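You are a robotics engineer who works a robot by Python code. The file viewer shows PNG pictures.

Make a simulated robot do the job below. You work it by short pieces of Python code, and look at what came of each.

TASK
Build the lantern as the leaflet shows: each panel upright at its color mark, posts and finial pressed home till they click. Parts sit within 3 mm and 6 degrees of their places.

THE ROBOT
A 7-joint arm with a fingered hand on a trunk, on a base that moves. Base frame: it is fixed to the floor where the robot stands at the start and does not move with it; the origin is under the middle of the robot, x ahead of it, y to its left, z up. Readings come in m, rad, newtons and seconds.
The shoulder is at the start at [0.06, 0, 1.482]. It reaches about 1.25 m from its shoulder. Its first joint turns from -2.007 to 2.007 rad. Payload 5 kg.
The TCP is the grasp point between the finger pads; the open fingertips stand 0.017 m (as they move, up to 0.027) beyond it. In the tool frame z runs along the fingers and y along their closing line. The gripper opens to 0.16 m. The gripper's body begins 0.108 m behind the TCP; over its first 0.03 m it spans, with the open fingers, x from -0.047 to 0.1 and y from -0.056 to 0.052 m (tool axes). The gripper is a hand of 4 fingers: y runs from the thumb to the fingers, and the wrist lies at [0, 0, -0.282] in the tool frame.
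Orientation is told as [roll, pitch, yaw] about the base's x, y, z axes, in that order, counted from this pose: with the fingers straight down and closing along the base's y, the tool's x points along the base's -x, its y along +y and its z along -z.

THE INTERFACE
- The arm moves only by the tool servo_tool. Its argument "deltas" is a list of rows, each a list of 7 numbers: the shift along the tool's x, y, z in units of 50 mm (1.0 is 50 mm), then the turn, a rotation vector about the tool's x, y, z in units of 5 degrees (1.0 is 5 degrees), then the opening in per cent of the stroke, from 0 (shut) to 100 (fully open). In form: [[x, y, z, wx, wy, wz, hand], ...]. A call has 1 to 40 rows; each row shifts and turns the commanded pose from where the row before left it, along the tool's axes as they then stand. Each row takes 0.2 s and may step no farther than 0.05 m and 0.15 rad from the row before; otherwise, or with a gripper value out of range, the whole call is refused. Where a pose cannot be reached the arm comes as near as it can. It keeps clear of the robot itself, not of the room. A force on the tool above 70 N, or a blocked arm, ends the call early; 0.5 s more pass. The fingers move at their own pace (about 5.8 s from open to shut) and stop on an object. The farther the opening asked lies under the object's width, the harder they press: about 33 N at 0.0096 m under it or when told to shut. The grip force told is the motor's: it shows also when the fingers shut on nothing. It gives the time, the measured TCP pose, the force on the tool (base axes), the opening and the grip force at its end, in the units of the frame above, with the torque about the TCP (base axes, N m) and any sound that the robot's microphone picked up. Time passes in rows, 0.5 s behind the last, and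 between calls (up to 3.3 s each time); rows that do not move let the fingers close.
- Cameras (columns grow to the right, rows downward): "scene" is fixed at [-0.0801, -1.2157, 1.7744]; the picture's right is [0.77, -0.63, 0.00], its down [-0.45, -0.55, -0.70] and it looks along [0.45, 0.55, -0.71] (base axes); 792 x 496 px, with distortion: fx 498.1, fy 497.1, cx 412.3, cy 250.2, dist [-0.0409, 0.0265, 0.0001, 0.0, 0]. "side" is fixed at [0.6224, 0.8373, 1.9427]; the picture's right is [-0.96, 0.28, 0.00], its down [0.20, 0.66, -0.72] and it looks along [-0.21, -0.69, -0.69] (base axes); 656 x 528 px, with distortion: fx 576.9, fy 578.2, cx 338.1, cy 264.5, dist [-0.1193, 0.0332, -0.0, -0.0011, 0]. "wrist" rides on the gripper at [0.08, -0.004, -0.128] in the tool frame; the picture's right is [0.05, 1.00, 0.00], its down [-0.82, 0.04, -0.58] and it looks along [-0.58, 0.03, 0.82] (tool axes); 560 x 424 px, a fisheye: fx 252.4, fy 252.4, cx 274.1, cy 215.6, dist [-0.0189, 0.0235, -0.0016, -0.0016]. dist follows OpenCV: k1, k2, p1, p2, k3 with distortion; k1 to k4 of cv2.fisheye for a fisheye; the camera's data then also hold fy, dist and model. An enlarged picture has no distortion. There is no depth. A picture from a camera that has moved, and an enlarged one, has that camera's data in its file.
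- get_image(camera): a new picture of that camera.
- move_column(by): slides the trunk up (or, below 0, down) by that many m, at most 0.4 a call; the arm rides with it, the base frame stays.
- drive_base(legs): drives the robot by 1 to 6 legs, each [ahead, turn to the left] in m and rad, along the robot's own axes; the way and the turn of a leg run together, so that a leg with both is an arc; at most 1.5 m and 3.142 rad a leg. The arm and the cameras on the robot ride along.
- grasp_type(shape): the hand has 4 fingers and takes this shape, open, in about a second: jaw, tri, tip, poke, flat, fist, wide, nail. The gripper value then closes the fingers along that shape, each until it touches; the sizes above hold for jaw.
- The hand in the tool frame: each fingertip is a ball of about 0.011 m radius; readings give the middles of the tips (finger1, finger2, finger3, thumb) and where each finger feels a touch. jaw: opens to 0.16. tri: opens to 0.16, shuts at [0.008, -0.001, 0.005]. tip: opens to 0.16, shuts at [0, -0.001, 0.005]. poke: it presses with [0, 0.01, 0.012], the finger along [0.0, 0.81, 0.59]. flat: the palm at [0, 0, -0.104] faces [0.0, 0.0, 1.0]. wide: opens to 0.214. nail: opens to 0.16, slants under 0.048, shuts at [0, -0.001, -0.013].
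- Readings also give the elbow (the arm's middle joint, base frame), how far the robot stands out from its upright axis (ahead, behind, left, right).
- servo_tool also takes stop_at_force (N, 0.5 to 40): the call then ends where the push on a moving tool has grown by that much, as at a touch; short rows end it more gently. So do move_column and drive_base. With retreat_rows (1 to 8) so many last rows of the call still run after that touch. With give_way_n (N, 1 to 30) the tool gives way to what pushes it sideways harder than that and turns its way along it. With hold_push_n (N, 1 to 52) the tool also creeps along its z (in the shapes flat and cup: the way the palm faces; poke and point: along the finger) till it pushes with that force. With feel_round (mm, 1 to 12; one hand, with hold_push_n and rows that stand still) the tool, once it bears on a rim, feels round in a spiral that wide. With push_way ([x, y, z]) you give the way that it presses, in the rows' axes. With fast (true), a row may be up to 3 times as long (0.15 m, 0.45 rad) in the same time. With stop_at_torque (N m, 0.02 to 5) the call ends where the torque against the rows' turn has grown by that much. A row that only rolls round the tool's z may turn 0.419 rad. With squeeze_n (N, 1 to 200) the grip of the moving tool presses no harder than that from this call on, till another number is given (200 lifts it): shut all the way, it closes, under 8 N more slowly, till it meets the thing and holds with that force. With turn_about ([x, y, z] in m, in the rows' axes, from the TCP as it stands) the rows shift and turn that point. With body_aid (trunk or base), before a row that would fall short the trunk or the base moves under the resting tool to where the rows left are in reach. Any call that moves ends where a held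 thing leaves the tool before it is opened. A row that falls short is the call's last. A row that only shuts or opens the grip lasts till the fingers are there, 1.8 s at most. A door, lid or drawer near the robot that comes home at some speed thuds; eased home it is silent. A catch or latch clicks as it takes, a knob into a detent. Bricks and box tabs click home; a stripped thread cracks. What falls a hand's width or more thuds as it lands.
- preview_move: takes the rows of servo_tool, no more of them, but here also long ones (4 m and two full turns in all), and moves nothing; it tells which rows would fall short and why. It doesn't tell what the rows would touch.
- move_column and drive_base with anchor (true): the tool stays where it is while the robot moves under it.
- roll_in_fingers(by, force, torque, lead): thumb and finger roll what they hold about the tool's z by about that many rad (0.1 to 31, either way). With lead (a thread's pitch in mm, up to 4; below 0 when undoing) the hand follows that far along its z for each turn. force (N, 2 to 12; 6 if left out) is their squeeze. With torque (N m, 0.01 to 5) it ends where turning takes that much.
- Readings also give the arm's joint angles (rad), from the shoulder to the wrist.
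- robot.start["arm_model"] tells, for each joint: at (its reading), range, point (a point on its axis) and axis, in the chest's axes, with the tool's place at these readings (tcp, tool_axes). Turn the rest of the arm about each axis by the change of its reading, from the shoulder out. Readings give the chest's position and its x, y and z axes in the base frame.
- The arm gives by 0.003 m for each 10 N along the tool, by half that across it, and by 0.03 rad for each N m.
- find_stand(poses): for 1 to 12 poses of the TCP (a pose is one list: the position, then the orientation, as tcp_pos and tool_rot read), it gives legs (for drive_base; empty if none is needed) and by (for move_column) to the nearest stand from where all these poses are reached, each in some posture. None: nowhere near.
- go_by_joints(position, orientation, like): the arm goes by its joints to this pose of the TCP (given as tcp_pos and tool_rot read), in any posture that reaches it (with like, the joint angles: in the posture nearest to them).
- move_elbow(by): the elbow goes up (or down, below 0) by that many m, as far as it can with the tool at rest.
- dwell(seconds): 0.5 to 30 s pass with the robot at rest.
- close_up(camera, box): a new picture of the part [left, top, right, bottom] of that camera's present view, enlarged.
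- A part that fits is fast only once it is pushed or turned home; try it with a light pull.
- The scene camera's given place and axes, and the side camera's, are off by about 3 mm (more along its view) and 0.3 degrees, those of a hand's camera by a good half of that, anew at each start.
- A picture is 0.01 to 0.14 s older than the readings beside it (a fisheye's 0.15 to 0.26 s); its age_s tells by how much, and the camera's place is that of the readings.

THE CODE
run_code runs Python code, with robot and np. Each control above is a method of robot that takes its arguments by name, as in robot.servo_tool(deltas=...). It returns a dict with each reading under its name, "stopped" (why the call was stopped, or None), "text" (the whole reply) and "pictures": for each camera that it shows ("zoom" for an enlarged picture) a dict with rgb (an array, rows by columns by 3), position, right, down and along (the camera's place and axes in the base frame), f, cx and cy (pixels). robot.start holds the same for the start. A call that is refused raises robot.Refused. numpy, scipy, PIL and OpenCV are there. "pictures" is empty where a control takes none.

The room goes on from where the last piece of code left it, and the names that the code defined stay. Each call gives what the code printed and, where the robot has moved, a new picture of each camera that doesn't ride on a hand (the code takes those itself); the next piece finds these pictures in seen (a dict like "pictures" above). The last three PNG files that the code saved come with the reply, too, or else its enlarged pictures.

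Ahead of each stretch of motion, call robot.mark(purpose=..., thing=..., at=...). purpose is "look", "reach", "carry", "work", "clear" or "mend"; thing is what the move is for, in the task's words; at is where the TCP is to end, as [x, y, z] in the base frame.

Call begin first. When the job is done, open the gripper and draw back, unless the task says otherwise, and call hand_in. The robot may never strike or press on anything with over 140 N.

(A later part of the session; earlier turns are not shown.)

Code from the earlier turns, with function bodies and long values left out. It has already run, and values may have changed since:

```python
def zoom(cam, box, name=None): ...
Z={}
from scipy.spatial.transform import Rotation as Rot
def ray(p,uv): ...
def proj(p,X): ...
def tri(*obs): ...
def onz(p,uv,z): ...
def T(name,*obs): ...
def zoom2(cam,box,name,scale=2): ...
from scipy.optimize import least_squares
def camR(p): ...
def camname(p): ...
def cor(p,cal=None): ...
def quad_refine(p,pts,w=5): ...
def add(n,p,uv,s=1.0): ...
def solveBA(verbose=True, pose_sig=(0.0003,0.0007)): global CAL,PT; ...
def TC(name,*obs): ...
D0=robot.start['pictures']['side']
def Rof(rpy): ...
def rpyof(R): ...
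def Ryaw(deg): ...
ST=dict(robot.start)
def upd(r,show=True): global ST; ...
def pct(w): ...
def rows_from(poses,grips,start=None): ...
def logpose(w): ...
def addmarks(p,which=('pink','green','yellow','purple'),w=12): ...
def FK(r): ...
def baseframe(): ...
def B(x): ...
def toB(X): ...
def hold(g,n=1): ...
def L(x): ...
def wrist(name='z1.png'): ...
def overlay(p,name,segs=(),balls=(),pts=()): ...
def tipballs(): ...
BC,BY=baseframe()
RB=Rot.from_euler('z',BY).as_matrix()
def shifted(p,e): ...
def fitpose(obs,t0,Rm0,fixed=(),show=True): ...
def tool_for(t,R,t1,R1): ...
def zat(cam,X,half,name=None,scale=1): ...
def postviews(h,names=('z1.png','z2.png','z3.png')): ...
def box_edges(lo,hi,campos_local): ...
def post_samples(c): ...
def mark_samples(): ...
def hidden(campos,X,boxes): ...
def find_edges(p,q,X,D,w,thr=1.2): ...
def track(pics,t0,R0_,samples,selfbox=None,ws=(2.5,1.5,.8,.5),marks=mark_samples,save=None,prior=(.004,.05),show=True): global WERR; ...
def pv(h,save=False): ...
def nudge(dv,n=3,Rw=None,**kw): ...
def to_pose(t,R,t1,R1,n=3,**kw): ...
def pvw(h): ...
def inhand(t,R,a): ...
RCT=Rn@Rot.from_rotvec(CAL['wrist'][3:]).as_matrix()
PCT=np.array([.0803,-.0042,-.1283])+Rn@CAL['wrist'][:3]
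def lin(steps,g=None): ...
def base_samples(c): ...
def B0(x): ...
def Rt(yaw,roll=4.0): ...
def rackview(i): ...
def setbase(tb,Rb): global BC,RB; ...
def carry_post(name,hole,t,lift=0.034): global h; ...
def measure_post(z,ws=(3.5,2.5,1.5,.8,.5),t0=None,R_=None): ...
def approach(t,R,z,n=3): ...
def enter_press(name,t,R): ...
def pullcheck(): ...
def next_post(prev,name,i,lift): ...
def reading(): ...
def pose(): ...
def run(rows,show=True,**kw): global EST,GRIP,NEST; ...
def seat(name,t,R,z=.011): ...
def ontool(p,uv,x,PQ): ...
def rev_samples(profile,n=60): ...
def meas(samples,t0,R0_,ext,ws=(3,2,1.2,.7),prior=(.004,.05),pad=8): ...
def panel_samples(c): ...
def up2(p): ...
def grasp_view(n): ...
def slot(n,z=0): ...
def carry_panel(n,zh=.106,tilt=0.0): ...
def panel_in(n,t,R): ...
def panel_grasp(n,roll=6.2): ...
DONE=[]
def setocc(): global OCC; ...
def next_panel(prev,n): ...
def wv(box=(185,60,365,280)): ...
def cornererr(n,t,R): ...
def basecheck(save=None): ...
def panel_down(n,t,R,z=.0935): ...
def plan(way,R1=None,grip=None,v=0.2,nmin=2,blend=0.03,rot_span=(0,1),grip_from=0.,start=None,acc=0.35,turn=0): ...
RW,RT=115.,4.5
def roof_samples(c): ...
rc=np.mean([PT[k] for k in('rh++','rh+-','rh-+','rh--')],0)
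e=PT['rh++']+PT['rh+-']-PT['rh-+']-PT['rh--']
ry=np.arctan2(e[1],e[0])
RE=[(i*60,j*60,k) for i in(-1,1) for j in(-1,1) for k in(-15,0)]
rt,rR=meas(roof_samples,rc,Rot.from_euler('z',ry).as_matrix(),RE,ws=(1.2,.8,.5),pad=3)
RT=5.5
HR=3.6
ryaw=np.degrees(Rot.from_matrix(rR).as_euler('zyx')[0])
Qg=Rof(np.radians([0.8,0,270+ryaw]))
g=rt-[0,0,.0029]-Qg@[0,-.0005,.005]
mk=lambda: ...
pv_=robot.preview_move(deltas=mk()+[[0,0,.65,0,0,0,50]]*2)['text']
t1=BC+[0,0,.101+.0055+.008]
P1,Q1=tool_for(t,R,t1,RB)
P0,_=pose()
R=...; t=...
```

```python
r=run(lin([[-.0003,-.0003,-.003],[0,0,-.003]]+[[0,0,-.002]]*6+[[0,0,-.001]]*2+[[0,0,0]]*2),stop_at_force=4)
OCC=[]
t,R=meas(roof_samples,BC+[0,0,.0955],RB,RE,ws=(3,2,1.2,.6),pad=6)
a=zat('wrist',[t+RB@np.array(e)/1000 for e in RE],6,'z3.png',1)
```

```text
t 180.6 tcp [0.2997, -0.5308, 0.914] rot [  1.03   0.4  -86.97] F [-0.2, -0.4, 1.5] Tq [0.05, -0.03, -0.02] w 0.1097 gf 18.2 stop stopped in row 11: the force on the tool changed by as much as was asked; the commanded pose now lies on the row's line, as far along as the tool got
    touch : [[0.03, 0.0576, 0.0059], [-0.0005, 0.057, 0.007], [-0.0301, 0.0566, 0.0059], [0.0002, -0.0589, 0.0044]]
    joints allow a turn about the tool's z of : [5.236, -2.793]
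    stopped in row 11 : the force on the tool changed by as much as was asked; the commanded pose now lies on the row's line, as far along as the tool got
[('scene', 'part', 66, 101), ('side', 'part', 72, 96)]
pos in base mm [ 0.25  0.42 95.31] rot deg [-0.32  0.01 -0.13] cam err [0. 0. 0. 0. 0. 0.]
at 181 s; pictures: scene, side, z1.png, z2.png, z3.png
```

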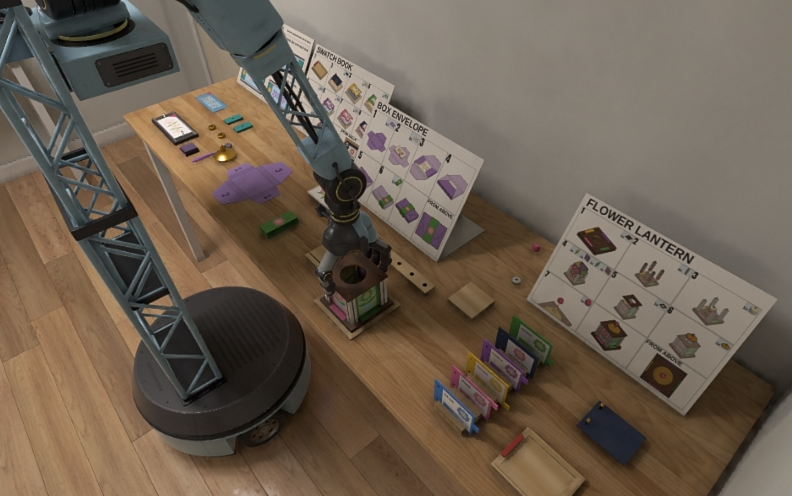

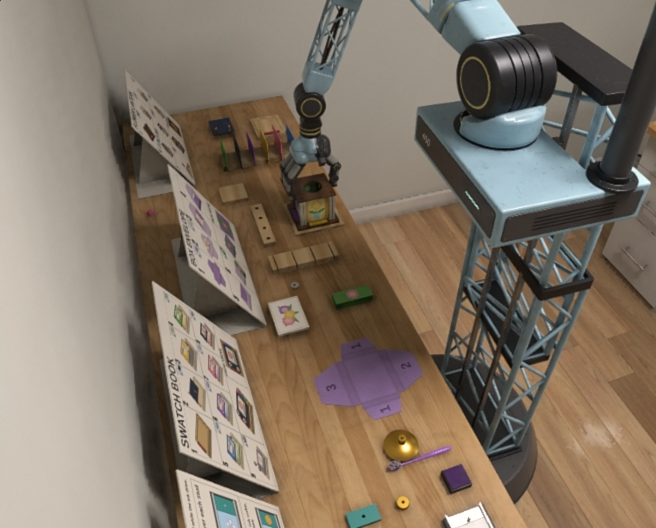

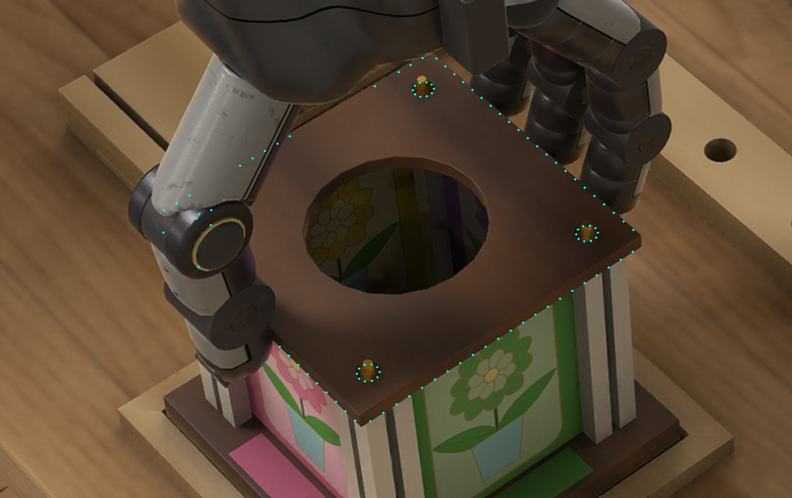

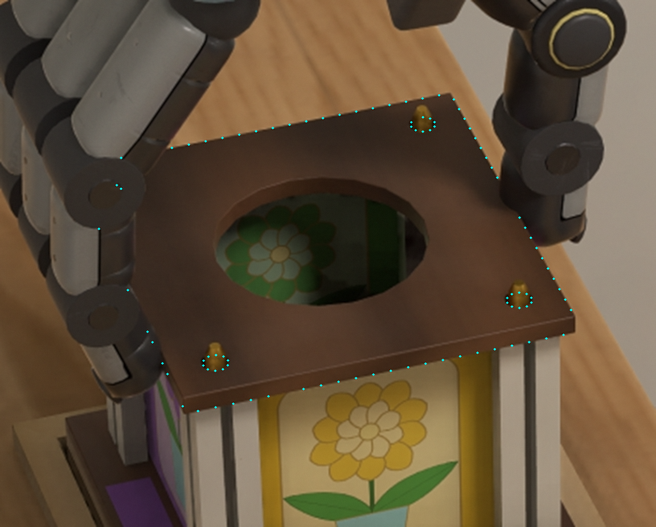

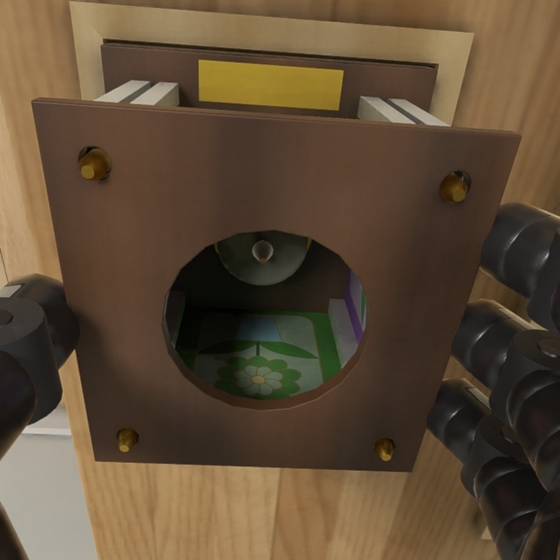

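```python
ROOF=(t,R)
cp=PT['captip']
cs=zat('scene',[cp,cp-[0,0,.045]],13,'z1.png',2); cd=zat('side',[cp,cp-[0,0,.045]],20,'z2.png',2)
fz=zoom2('side',[95,120,255,250],'z3.png')
print(ST['joint angles'])
```

```text
[1.45, 1.199, 0.347, 1.845, -1.203, 0.326, -0.188]
at 181 s; pictures: z1.png, z2.png, z3.png
```

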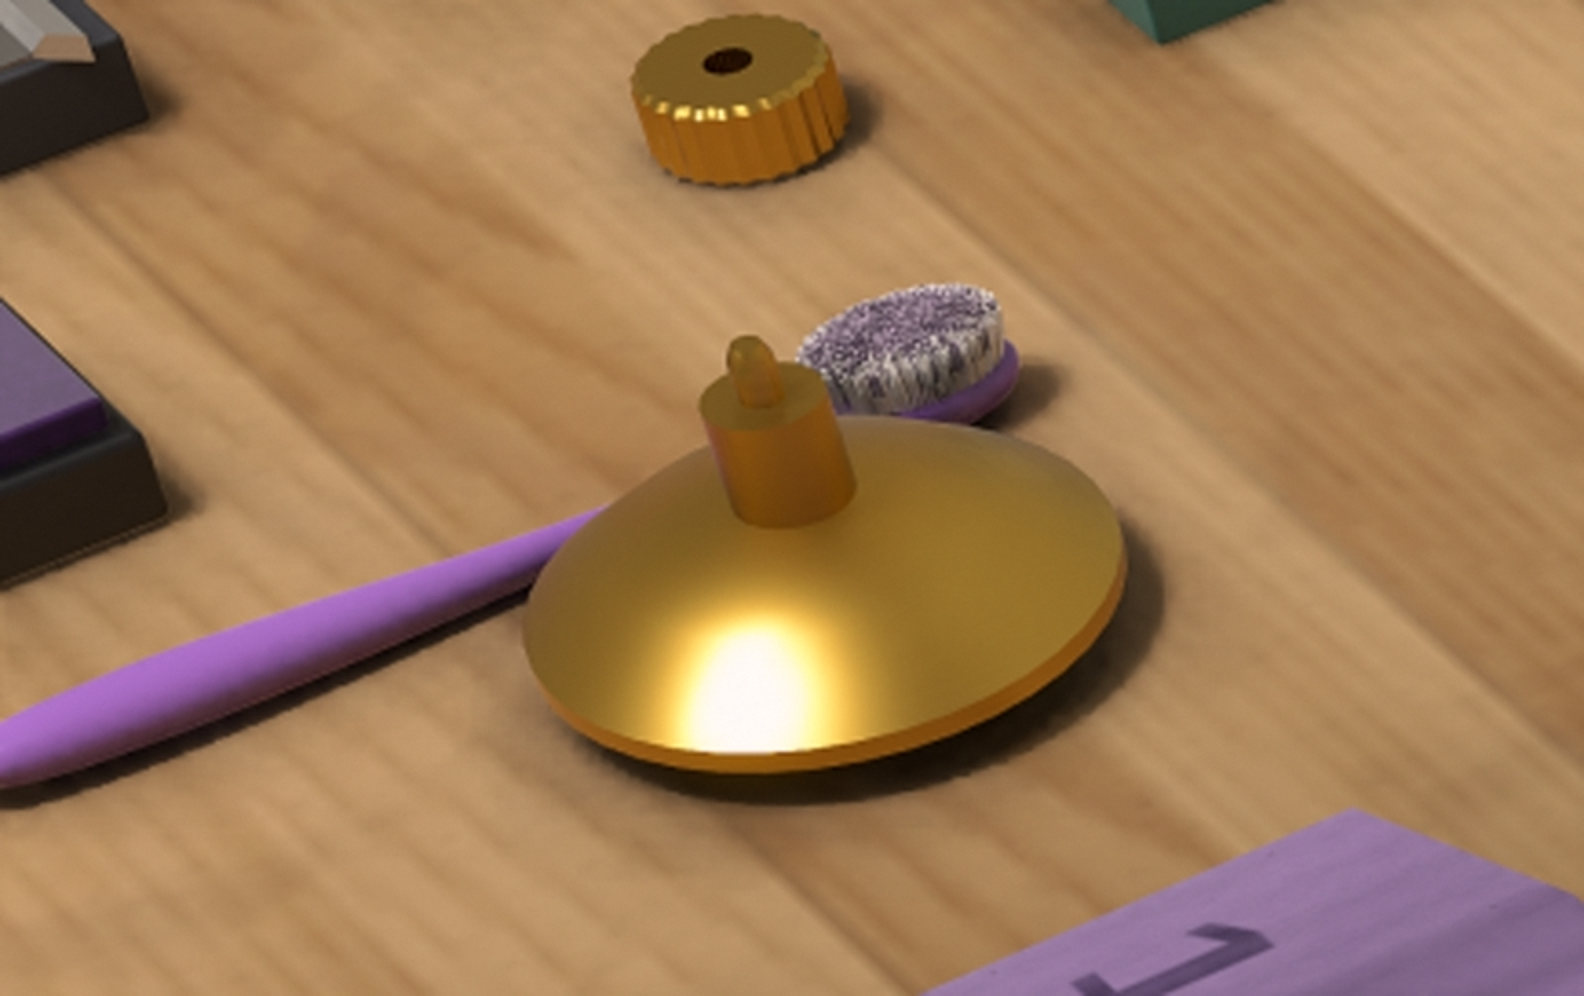

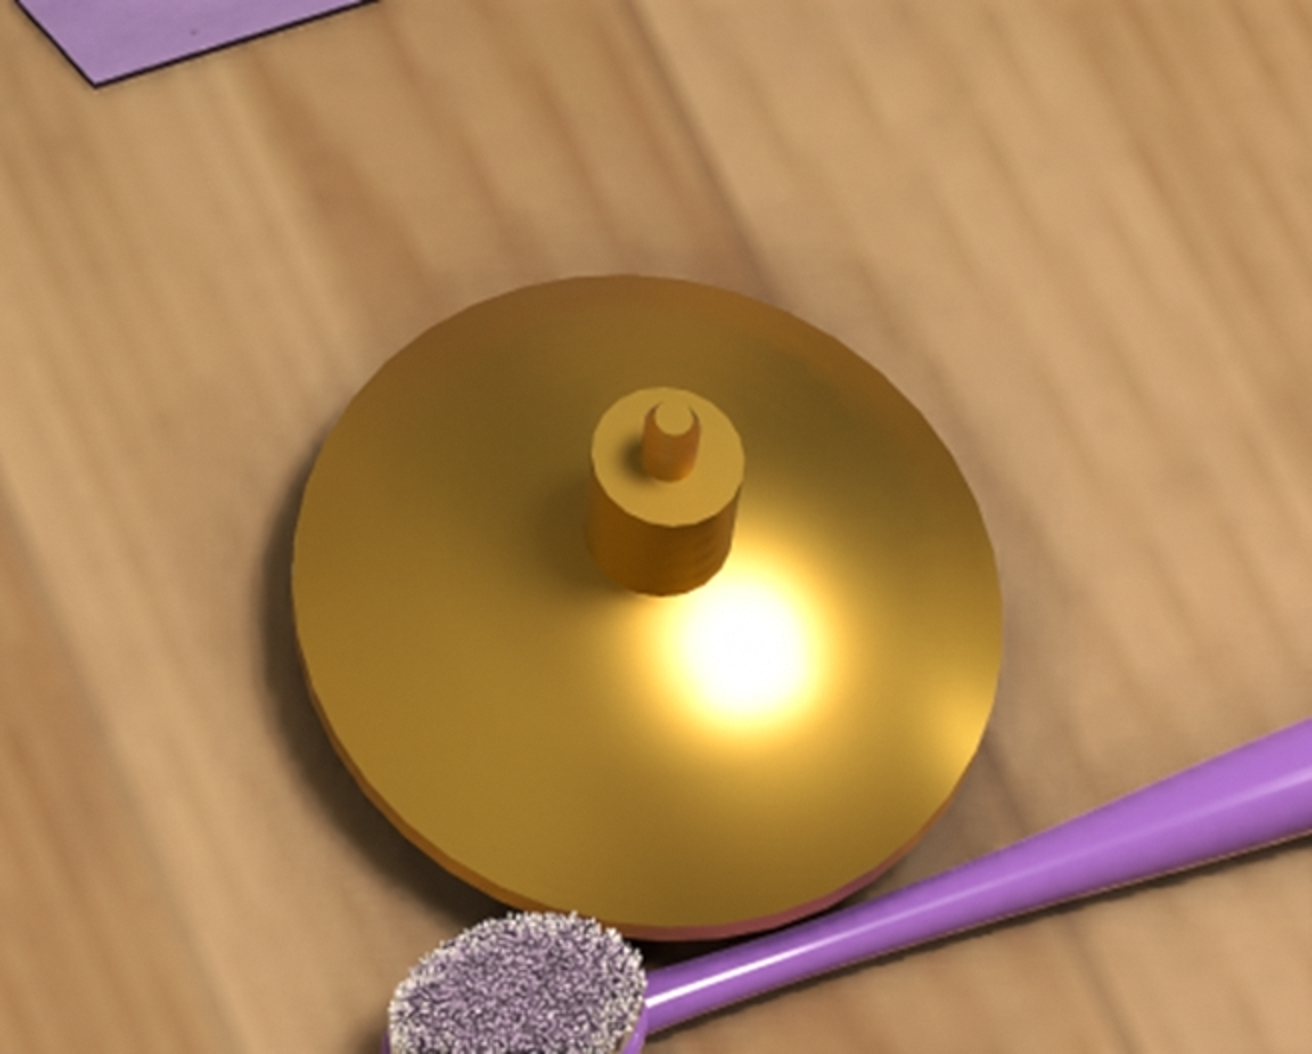

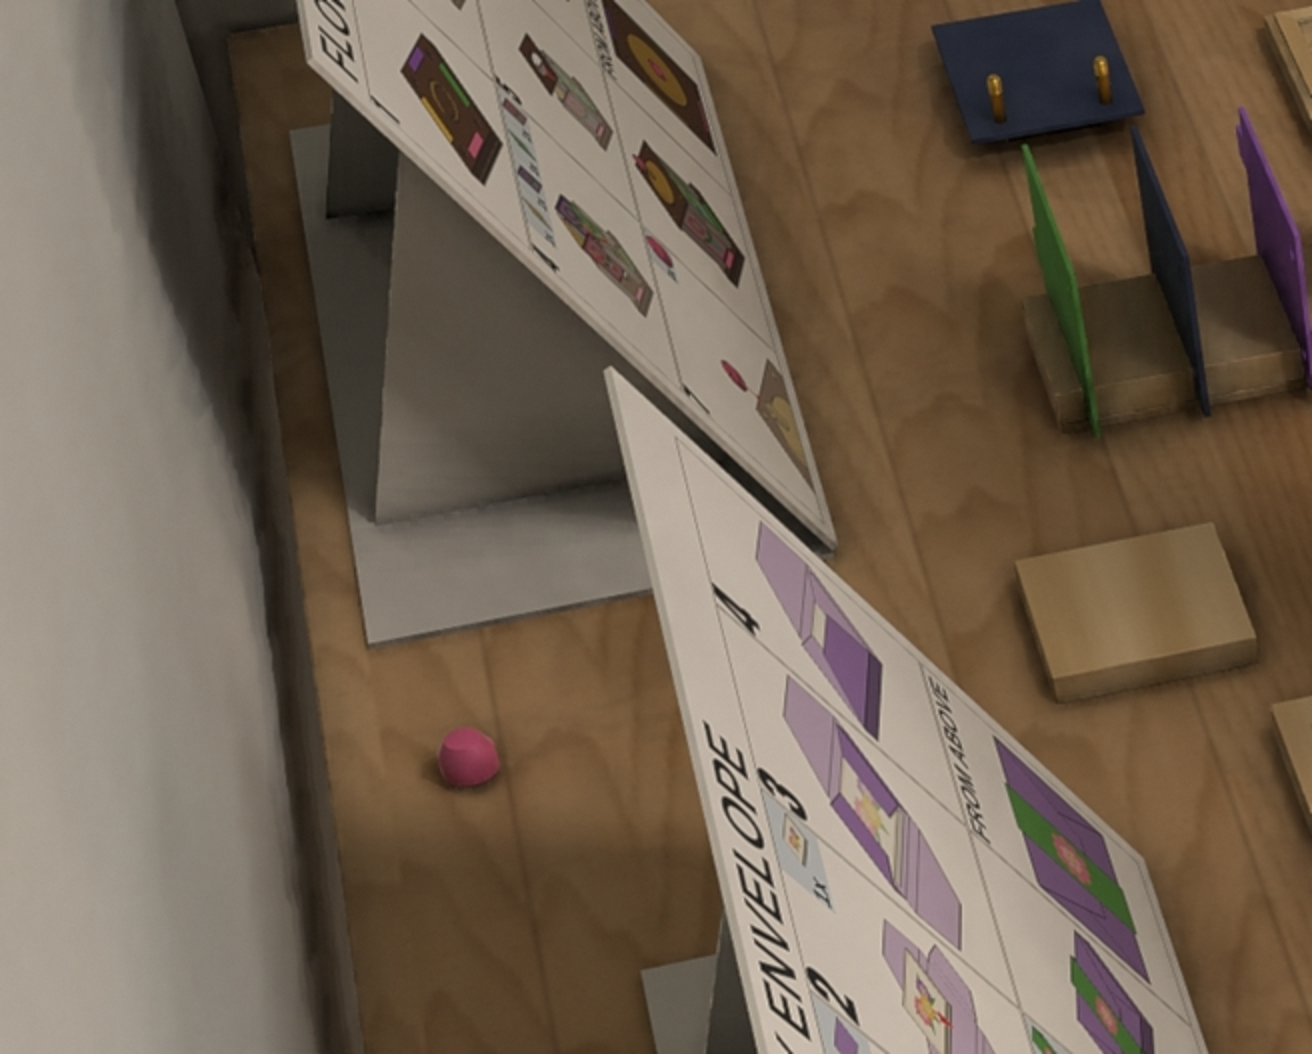

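```python
fs=zoom2('scene',[420,160,640,320],'z1.png')
e1=zoom2('side',[380,200,656,528],'z2.png')
e2=zoom2('scene',[0,0,420,496],'z3.png')
```

```text
at 181 s; pictures: z1.png, z2.png, z3.png
```

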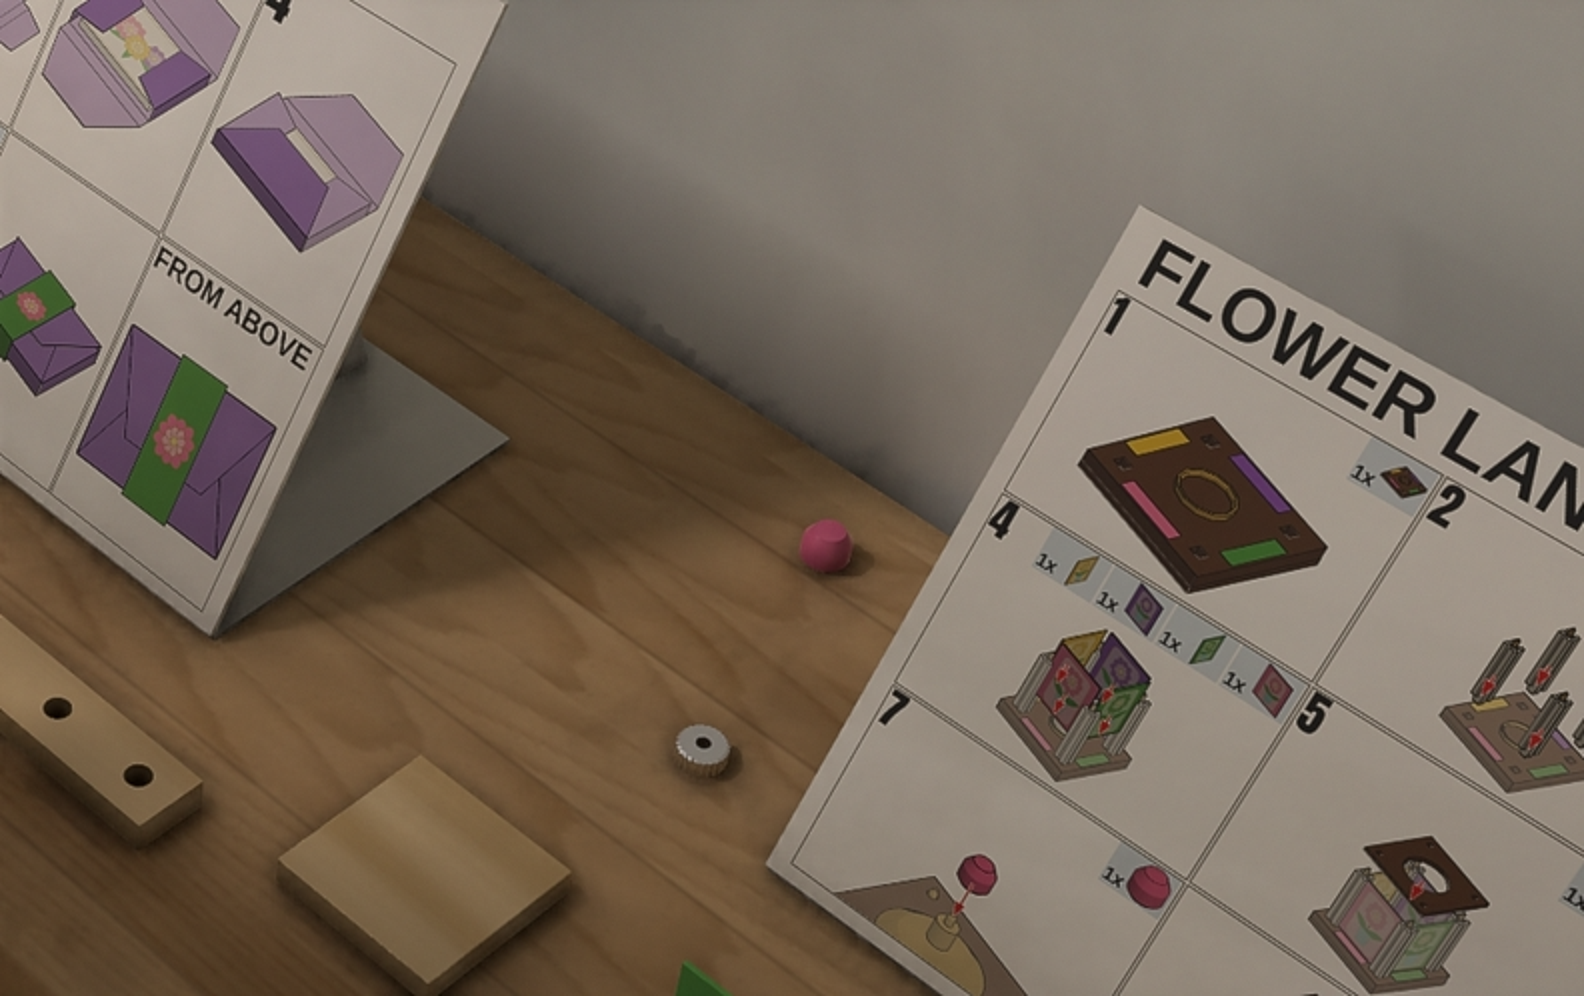

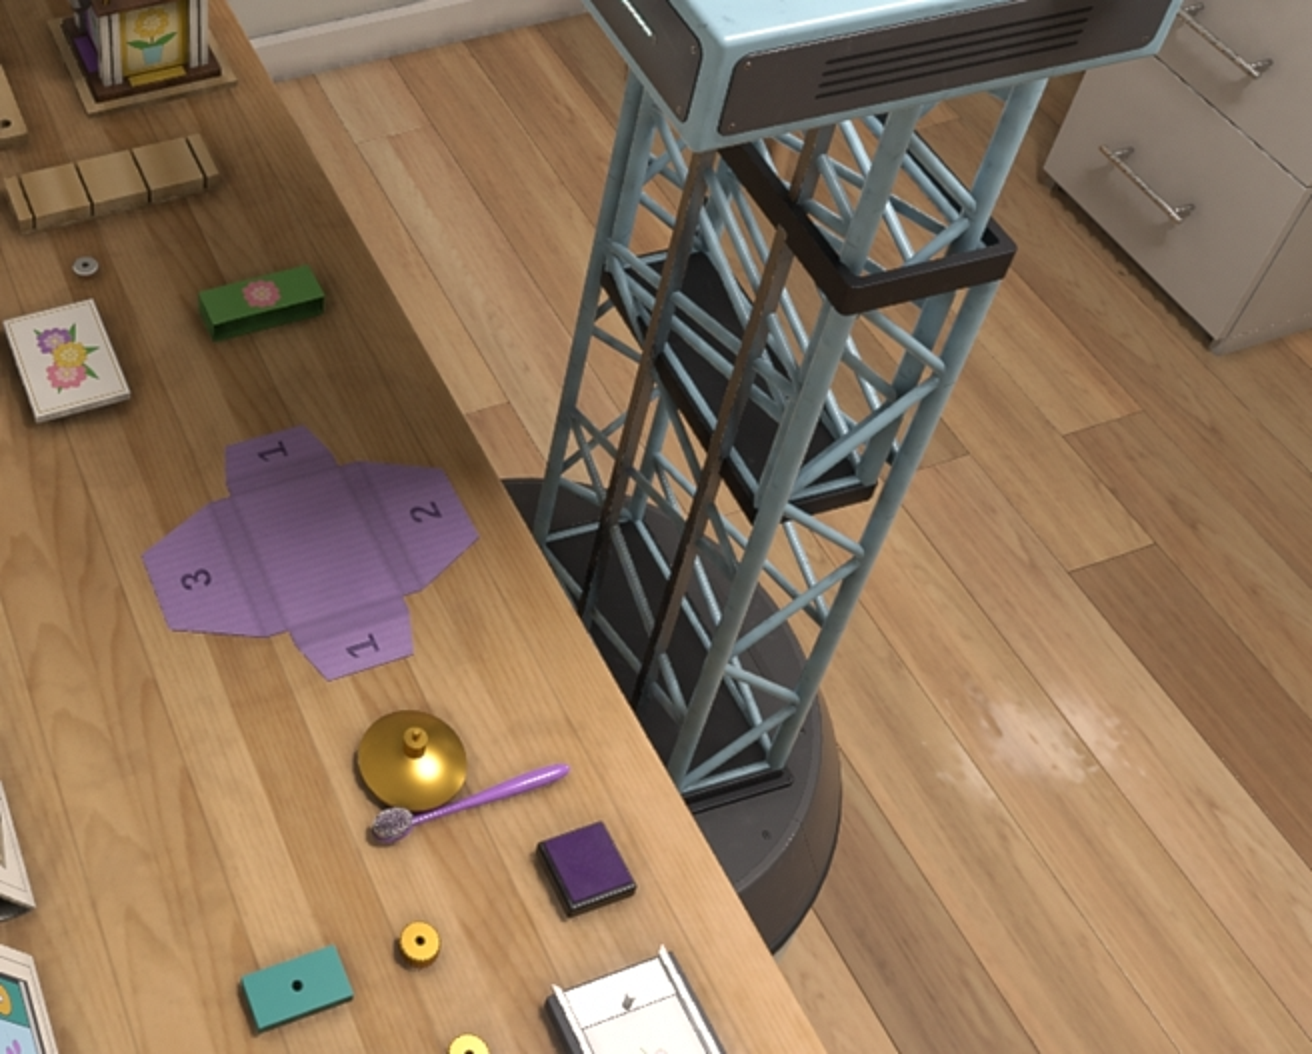

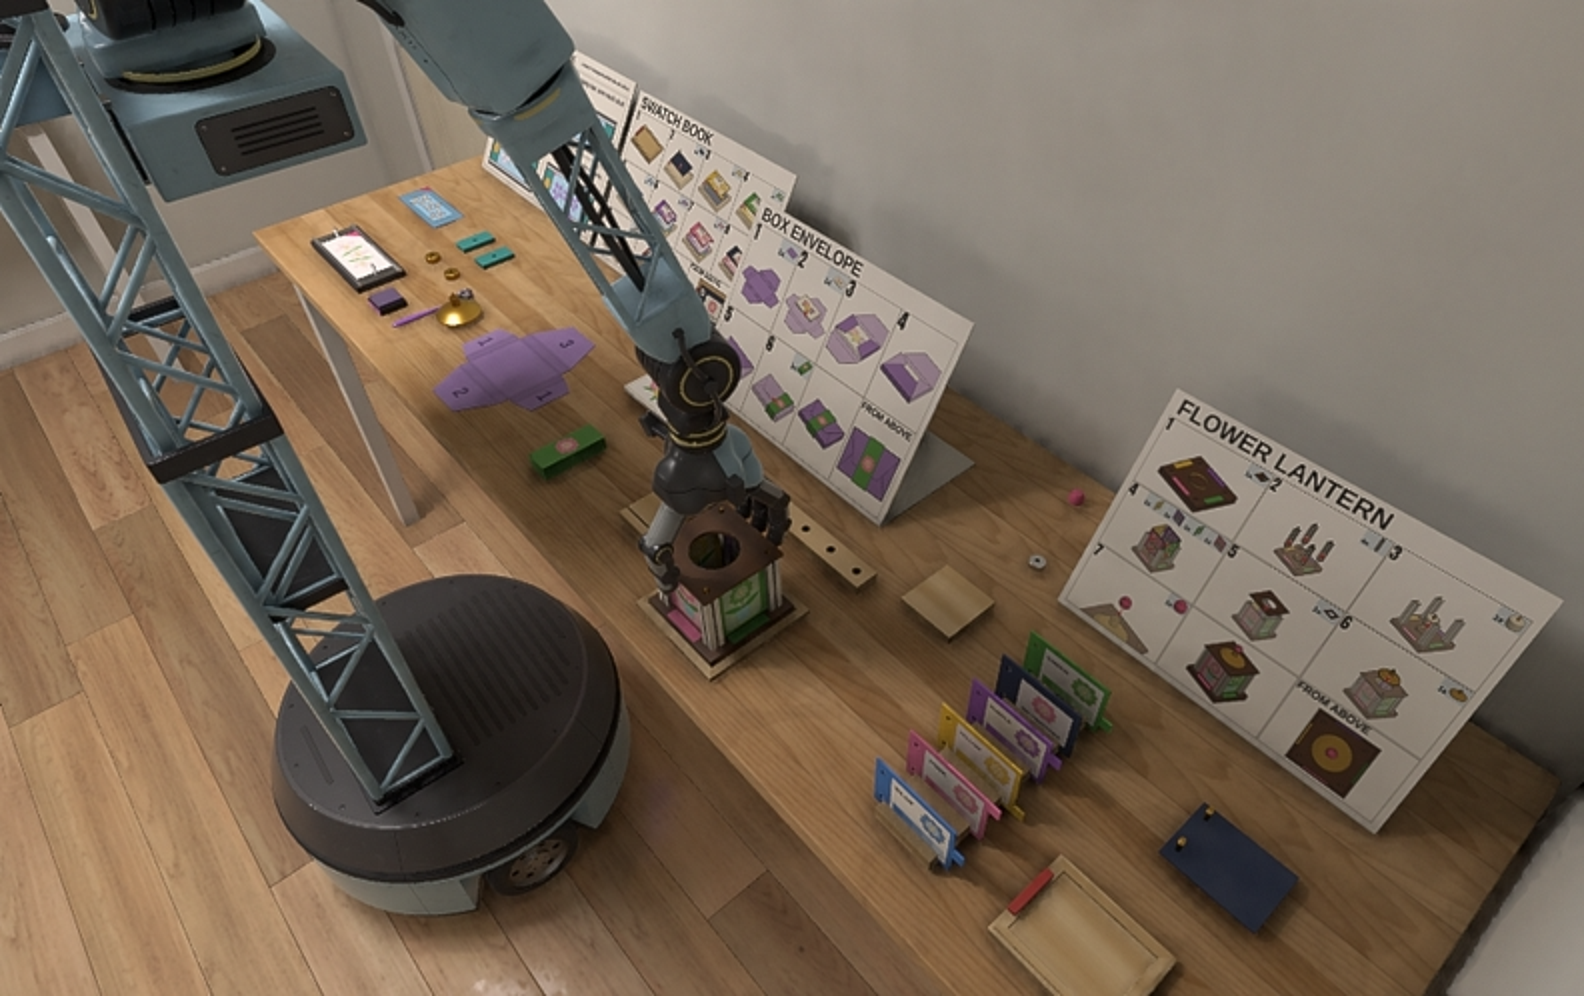

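```python
ptip=TC('pin tip',(cs,(747,345)),(cd,(674,417))); stop_=TC('stem top',(cs,(762,395)),(cd,(668,456)))
print('stem dia',np.linalg.norm(onz(cor(cd),(592,452),stop_[2])-onz(cor(cd),(744,460),stop_[2])),'pin dia',np.linalg.norm(onz(cor(cd),(642,450),stop_[2])-onz(cor(cd),(697,455),stop_[2])))
def circfit(obs,x0):
    def f(x): return [ (np.linalg.norm(onz(cor(p),uv,x[2])[:2]-x[:2])-x[3])*1000 for p,uv in obs]
    s=least_squares(f,x0,x_scale=.001); print(s.x,s.fun.round(2)); return s.x
rim=circfit([(cs,(524,625)),(cs,(600,722)),(cs,(760,753)),(cs,(1000,687)),(cs,(1122,548)),(cd,(293,570)),(cd,(620,274)),(cd,(1002,620)),(cd,(690,926)),(cd,(420,833))],[*stop_[:2],.808,.038])
foot=circfit([(cs,(780,528)),(cs,(735,513)),(cs,(857,488)),(cs,(830,517)),(cd,(662,596)),(cd,(722,568)),(cd,(605,570))],[*stop_[:2],.82,.008])
print('table front',onz(cor(e1),(227,0),.8),onz(cor(e1),(836,1053),.8),onz(cor(e2),(945,995),.8),onz(cor(e2),(252,234),.8))
print('table back',onz(cor(fz),(229,33),.8),onz(cor(fz),(365,1050),.8),onz(cor(fs),(430,202),.8),onz(cor(fs),(945,535),.8))
print('env top',TC('',(fs,(506,4)),(fz,(608,368))),'lant top',TC('',(fs,(1140,206)),(fz,(308,57))),'lant bot',TC('',(fs,(767,864)),(fz,(837,543))),'foot',onz(cor(fz),(368,643),.802),onz(cor(fs),(510,439),.802))
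print('chest corner',TC('',(e2,(341,68)),(D0,(416,108))),TC('collar',(e2,(455,760)),(e1,(540,545))))
FIN=PT['fin']
for yaw in (0,20,270): print(yaw,robot.find_stand(poses=[[*map(float,FIN[:2]),.818,.07,0,float(np.radians(yaw))],[*map(float,BC[:2]),.96,.07,0,float(np.radians(yaw))]])['text'])
for yaw in (270,330,360):
    Qc=Rof(np.radians([3,0,yaw])); g=np.array([*stop_[:2],.838]); P,_=pose()
    rows=plan([[P[0],P[1],.97],[.38,-.1,.97],[g[0],g[1],.93],g],Qc,v=.25,blend=.1); print(yaw,len(rows),robot.preview_move(deltas=rows)['text'])
```

```text
pin tip [0.3166 0.2845 0.8452] res mm [ 0.1 -0.  -0. ]
stem top [0.3166 0.2847 0.8375] res mm [ 0.1 -0.  -0. ]
stem dia 0.015998895961469122 pin dia 0.005789871168795081
[0.3167 0.2846 0.8085 0.0379] [ 0.05 -0.29  0.49 -0.33 -0.01  0.05  0.04 -0.06  0.01  0.06]
[0.3165 0.2846 0.8224 0.0079] [-0.11  0.03 -0.01  0.11  0.03  0.01 -0.06]
table front [ 0.1873 -0.5966  0.8   ] [0.1331 0.5416 0.8   ] [ 0.1993 -1.0386  0.8   ] [0.1236 0.795  0.8   ]
table back [ 0.872 -1.306  0.8  ] [ 0.8389 -0.5299  0.8   ] [ 0.8317 -0.3909  0.8   ] [ 0.8446 -0.7102  0.8   ]
 [ 0.6952 -0.5444  1.064 ] res mm [ 0.3 -0.1  0.2]
 [ 0.7857 -0.7827  1.0642] res mm [ 0.7 -0.3  0.7]
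 [ 0.6345 -0.7902  0.8063] res mm [ 0.3 -0.1  0.2]
env top [ 0.6952 -0.5444  1.064 ] lant top [ 0.7857 -0.7827  1.0642] lant bot [ 0.6345 -0.7902  0.8063] foot [ 0.8271 -0.7819  0.802 ] [ 0.7364 -0.5426  0.802 ]
 [ 0.1754 -0.1148  1.3751] res mm [ 2.2 -0.7 -0.6]
collar [-0.0413 -0.1611  0.3098] res mm [-5.8  1.9  1.2]
chest corner [ 0.1754 -0.1148  1.3751] [-0.0413 -0.1611  0.3098]
0 legs: [[0.0, -0.983], [0.2704, 0.0], [0.0, 0.983]]
by: -0.1
20 legs: [[0.0, -0.983], [0.2704, 0.0], [0.0, 0.983]]
by: -0.4
270 legs: [[0.0, -0.785], [0.2121, 0.0], [0.0, 0.785]]
by: -0.3
270 29 every row is in reach
fingertips at the last pose, as now bent (base frame): [[0.382, 0.315, 0.834], [0.381, 0.285, 0.834], [0.381, 0.255, 0.835], [0.247, 0.285, 0.83]]
330 29 every row is in reach
fingertips at the last pose, as now bent (base frame): [[0.322, 0.356, 0.834], [0.348, 0.341, 0.834], [0.374, 0.326, 0.835], [0.281, 0.225, 0.83]]
360 29 every row is in reach
fingertips at the last pose, as now bent (base frame): [[0.284, 0.351, 0.835], [0.314, 0.35, 0.835], [0.344, 0.35, 0.836], [0.315, 0.216, 0.831]]
at 181 s; pictures: scene, side
```

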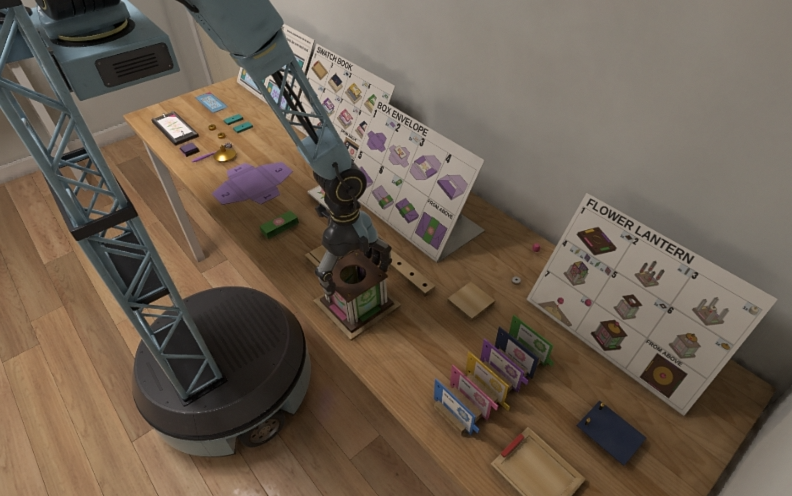

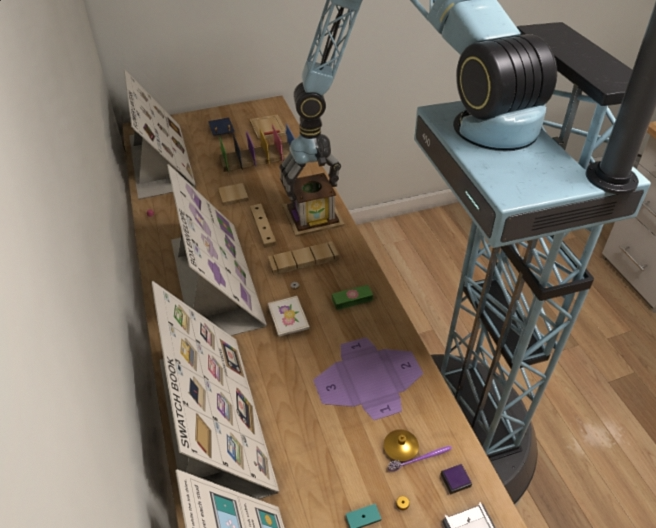

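```python
robot.mark(purpose='clear',thing='roof plate',at=L(BC+[0,0,.15]))
run(hold(pct(.126),1))
Qc=Rof(np.radians([3.5,0,280])); gc=np.array([*stop_[:2],.8343])-Qc@[0,-.0005,.0047]
robot.mark(purpose='reach',thing='gold cap',at=L(gc))
r=upd(robot.grasp_type(shape='tip')); GRIP=100.
P,_=pose()
run(plan([[P[0],P[1],.975],[.37,-.1,.96],[gc[0],gc[1],.92],gc+[0,0,.007]],Qc,pct(.032),v=.25,blend=.06,rot_span=(.06,.9),grip_from=.05)+hold(pct(.032),1))
print(ST['fingertips'],(pose()[0]-gc)*1000,(reading()[0]-gc)*1000)
setocc(); setbase(*basecheck()); OCC=[]
ROOF=meas(roof_samples,BC+[0,0,.0953],RB,RE,ws=(2,1.2,.6),pad=6)
pts=[gc+Qc@np.array(v) for v in([0,.05,.02],[0,-.05,.02],[.04,0,.03],[-.04,0,.03],[0,0,-.03])]
overlay(zat('scene',pts,3),'z1.png',balls=tipballs(),pts=[ptip]); overlay(zat('side',pts,3),'z2.png',balls=tipballs(),pts=[ptip])
a=zoom2('wrist',[205,130,345,260],None); overlay(a,'z3.png',balls=tipballs(),pts=[ptip,stop_])
```

```text
t 182.0 tcp [0.2996, -0.5308, 0.9137] rot [  0.92   0.4  -86.97] F [0.4, 0.2, -0.2] Tq [0.0, -0.01, 0.02] w 0.1249 gf 0.0 stop None
    mean force : [0.04, 0.16, 0.34]
    joints allow a turn about the tool's z of : [5.236, -2.793]
t 182.9 tcp [0.2996, -0.5309, 0.9137] rot [  0.92   0.4  -86.97] F [-0.6, 0.7, 0.2] Tq [-0.05, 0.02, -0.02] w 0.16 gf 0.0 stop None
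t 189.6 tcp [0.3148, 0.2862, 0.8487] rot [  3.5    0.29 -79.87] F [0.0, -0.4, -0.8] Tq [-0.02, -0.02, -0.02] w 0.0318 gf 0.0 stop None
    joints allow a turn about the tool's z of : [3.84, -4.014]
[[0.0299, 0.1226, -0.0125], [-0.0011, 0.0261, 0.0071], [-0.0303, 0.1248, -0.0152], [-0.0003, -0.0288, 0.0038]] [-0.6918  0.3758  7.7401] [-2.0755  1.1274  9.2202]
[('scene', 'part', 79, 79), ('side', 'part', 74, 74)]
pos in base mm [0.01 0.02 0.08] rot deg [ 0.    0.   -0.01] cam err [0. 0. 0. 0. 0. 0.]
[('scene', 'part', 89, 126), ('side', 'part', 38, 61)]
pos in base mm [ 0.81  1.17 94.84] rot deg [ 0.51 -0.31 -0.28] cam err [0. 0. 0. 0. 0. 0.]
at 190 s; pictures: scene, side, z1.png, z2.png, z3.png
```

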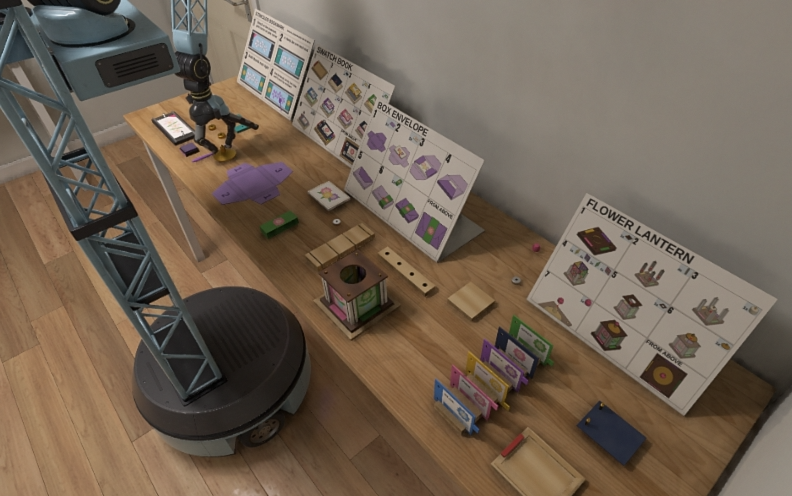

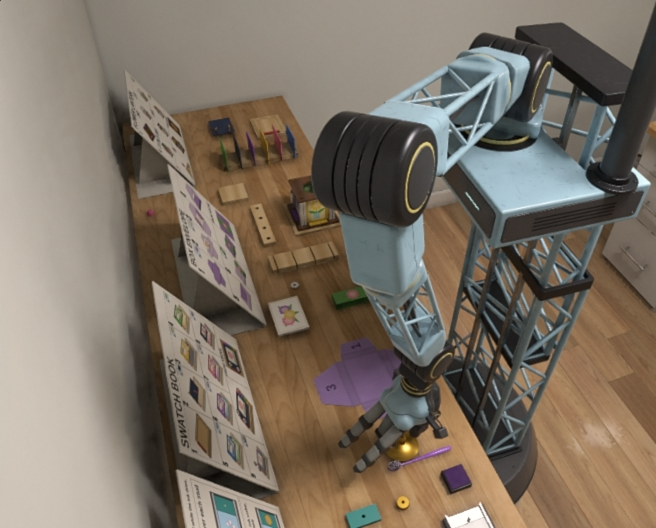

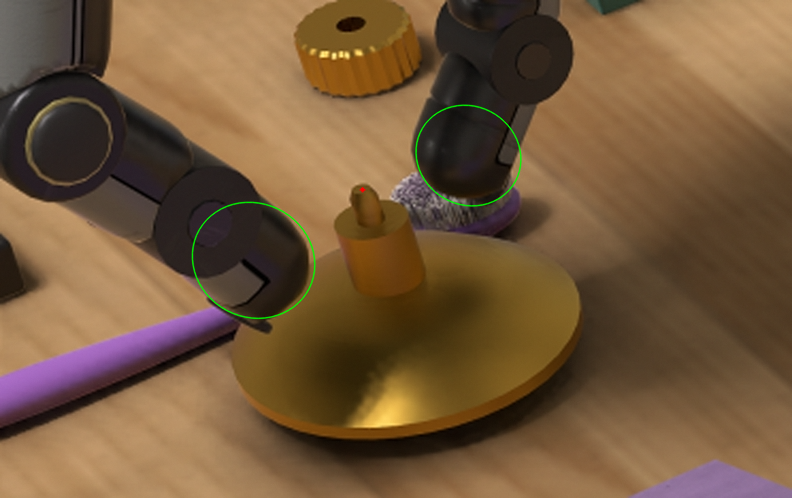

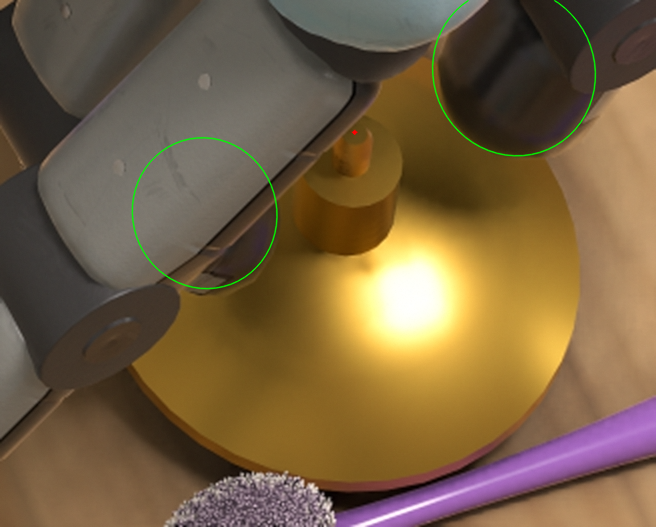

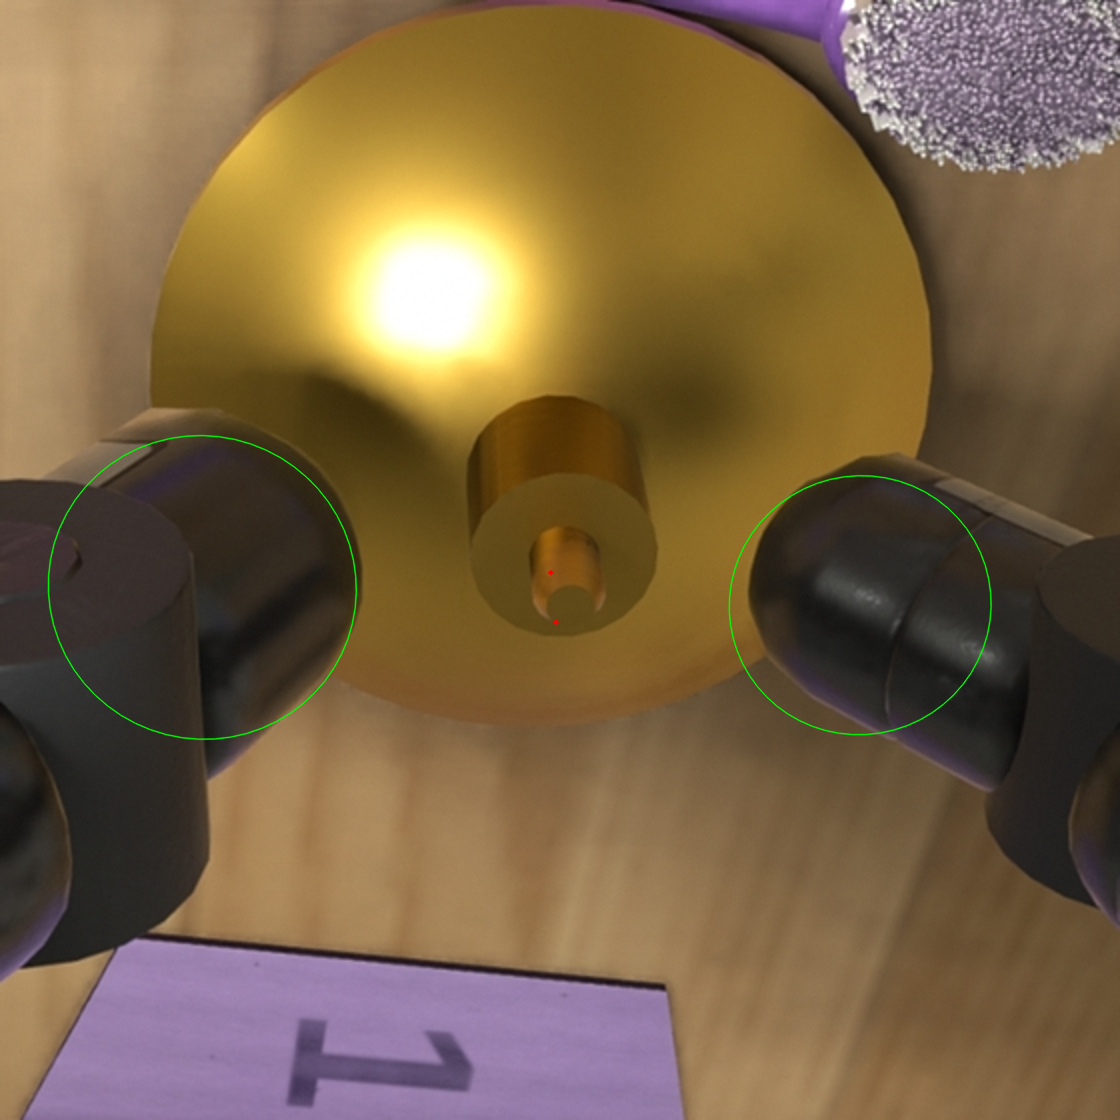

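```python
def camfit(a,pts,circs=()):
    def f(e):
        q=shifted(a,e); r=[]
        for X,uv in pts: r+=list(proj(q,X)[0]-uv)
        for c,rad,uv in circs: r.append((np.linalg.norm(onz(q,uv,c[2])-c)-rad)*1e4)
        return np.r_[r,e[:3]/.003,e[3:]/.002]
    s=least_squares(f,np.zeros(6),x_scale=.001); print(s.fun.round(1),s.x*1000); return s.x
rc_=np.array([*stop_[:2],.8085])
e=camfit(a,[(ptip,(571,603)),(stop_,(564,555))],[(rc_,.0379,uv) for uv in((151,365),(932,350),(550,8),(240,142),(860,157))])
def truetool(a,e):
    q=shifted(a,e); Rc=np.stack([q['right'],q['down'],q['along']],1); Rt_=Rc@RCT.T; return q['position']-Rt_@PCT,Rt_,q
Pt,Qt,q=truetool(a,e); print('true-gc',(Pt-gc)*1000)
print('tips predicted',proj(q,[Pt+Qt@[0,-.0286,.004],Pt+Qt@[0,.0266,.006]]),'seen (208,566),(877,587)')
tips=[]
for uv,m in(((208,566),[0,-.0286,.004]),((877,587),[0,.0266,.006])):
    o,d_=ray(q,uv); X=o+d_*np.linalg.norm(np.array(m)-PCT); tips.append(X); print((X-[*stop_[:2],.8343])*1000)
mid=(tips[0]+tips[1])/2+Qt@[0,.00075,0]; print('pinch mid - target (world, tool)',(mid-[*stop_[:2],.8343])*1000,(mid-[*stop_[:2],.8343])@Qt*1000)
```

```text
[-1.1  1.   0.4  0.4  0.5  2.2 -1.6  1.5 -2.  -0.4  0.5  0.1  0.7  0.1  0.2] [-1.2392  1.63    0.2798  1.3192  0.2751  0.3653]
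true-gc [-1.2989  1.0349 10.0094]
tips predicted [[211.8268 571.7154]
 [883.9165 589.4227]] seen (208,566),(877,587)
[-29.3293  -3.4949   8.7742]
[24.8437  5.8322 10.162 ]
pinch mid - target (world, tool) [-1.5058  1.2997  9.5143] [ 1.6277 -0.6665 -9.5596]
at 190 s; pictures: none, as the robot has not moved
```

```python
dv=np.array([.0013,-.0011,-.0094])
run(lin([dv*[.6,.6,.35],dv*[.4,.4,.4],dv*[0,0,.25],[0,0,0]],pct(.024)))
a=zoom2('wrist',[205,130,345,260],None); overlay(a,'z3.png',balls=tipballs(),pts=[ptip,stop_])
overlay(zat('scene',pts,3),'z1.png',balls=tipballs(),pts=[ptip]); print(ST['fingertips'])
```

```text
t 190.9 tcp [0.316, 0.2837, 0.839] rot [  3.44   0.29 -79.81] F [-1.0, -0.1, 3.2] Tq [0.0, 0.09, 0.04] w 0.0227 gf 0.2 stop None
    touch : [None, None, None, [-0.0024, -0.0259, 0.0183]]
    joints allow a turn about the tool's z of : [3.665, -4.014]
[[0.0295, 0.1196, -0.0115], [-0.0005, 0.0218, 0.0075], [-0.03, 0.1239, -0.0143], [0.0001, -0.0241, 0.0039]]
at 191 s; pictures: scene, side, z3.png, z1.png
```

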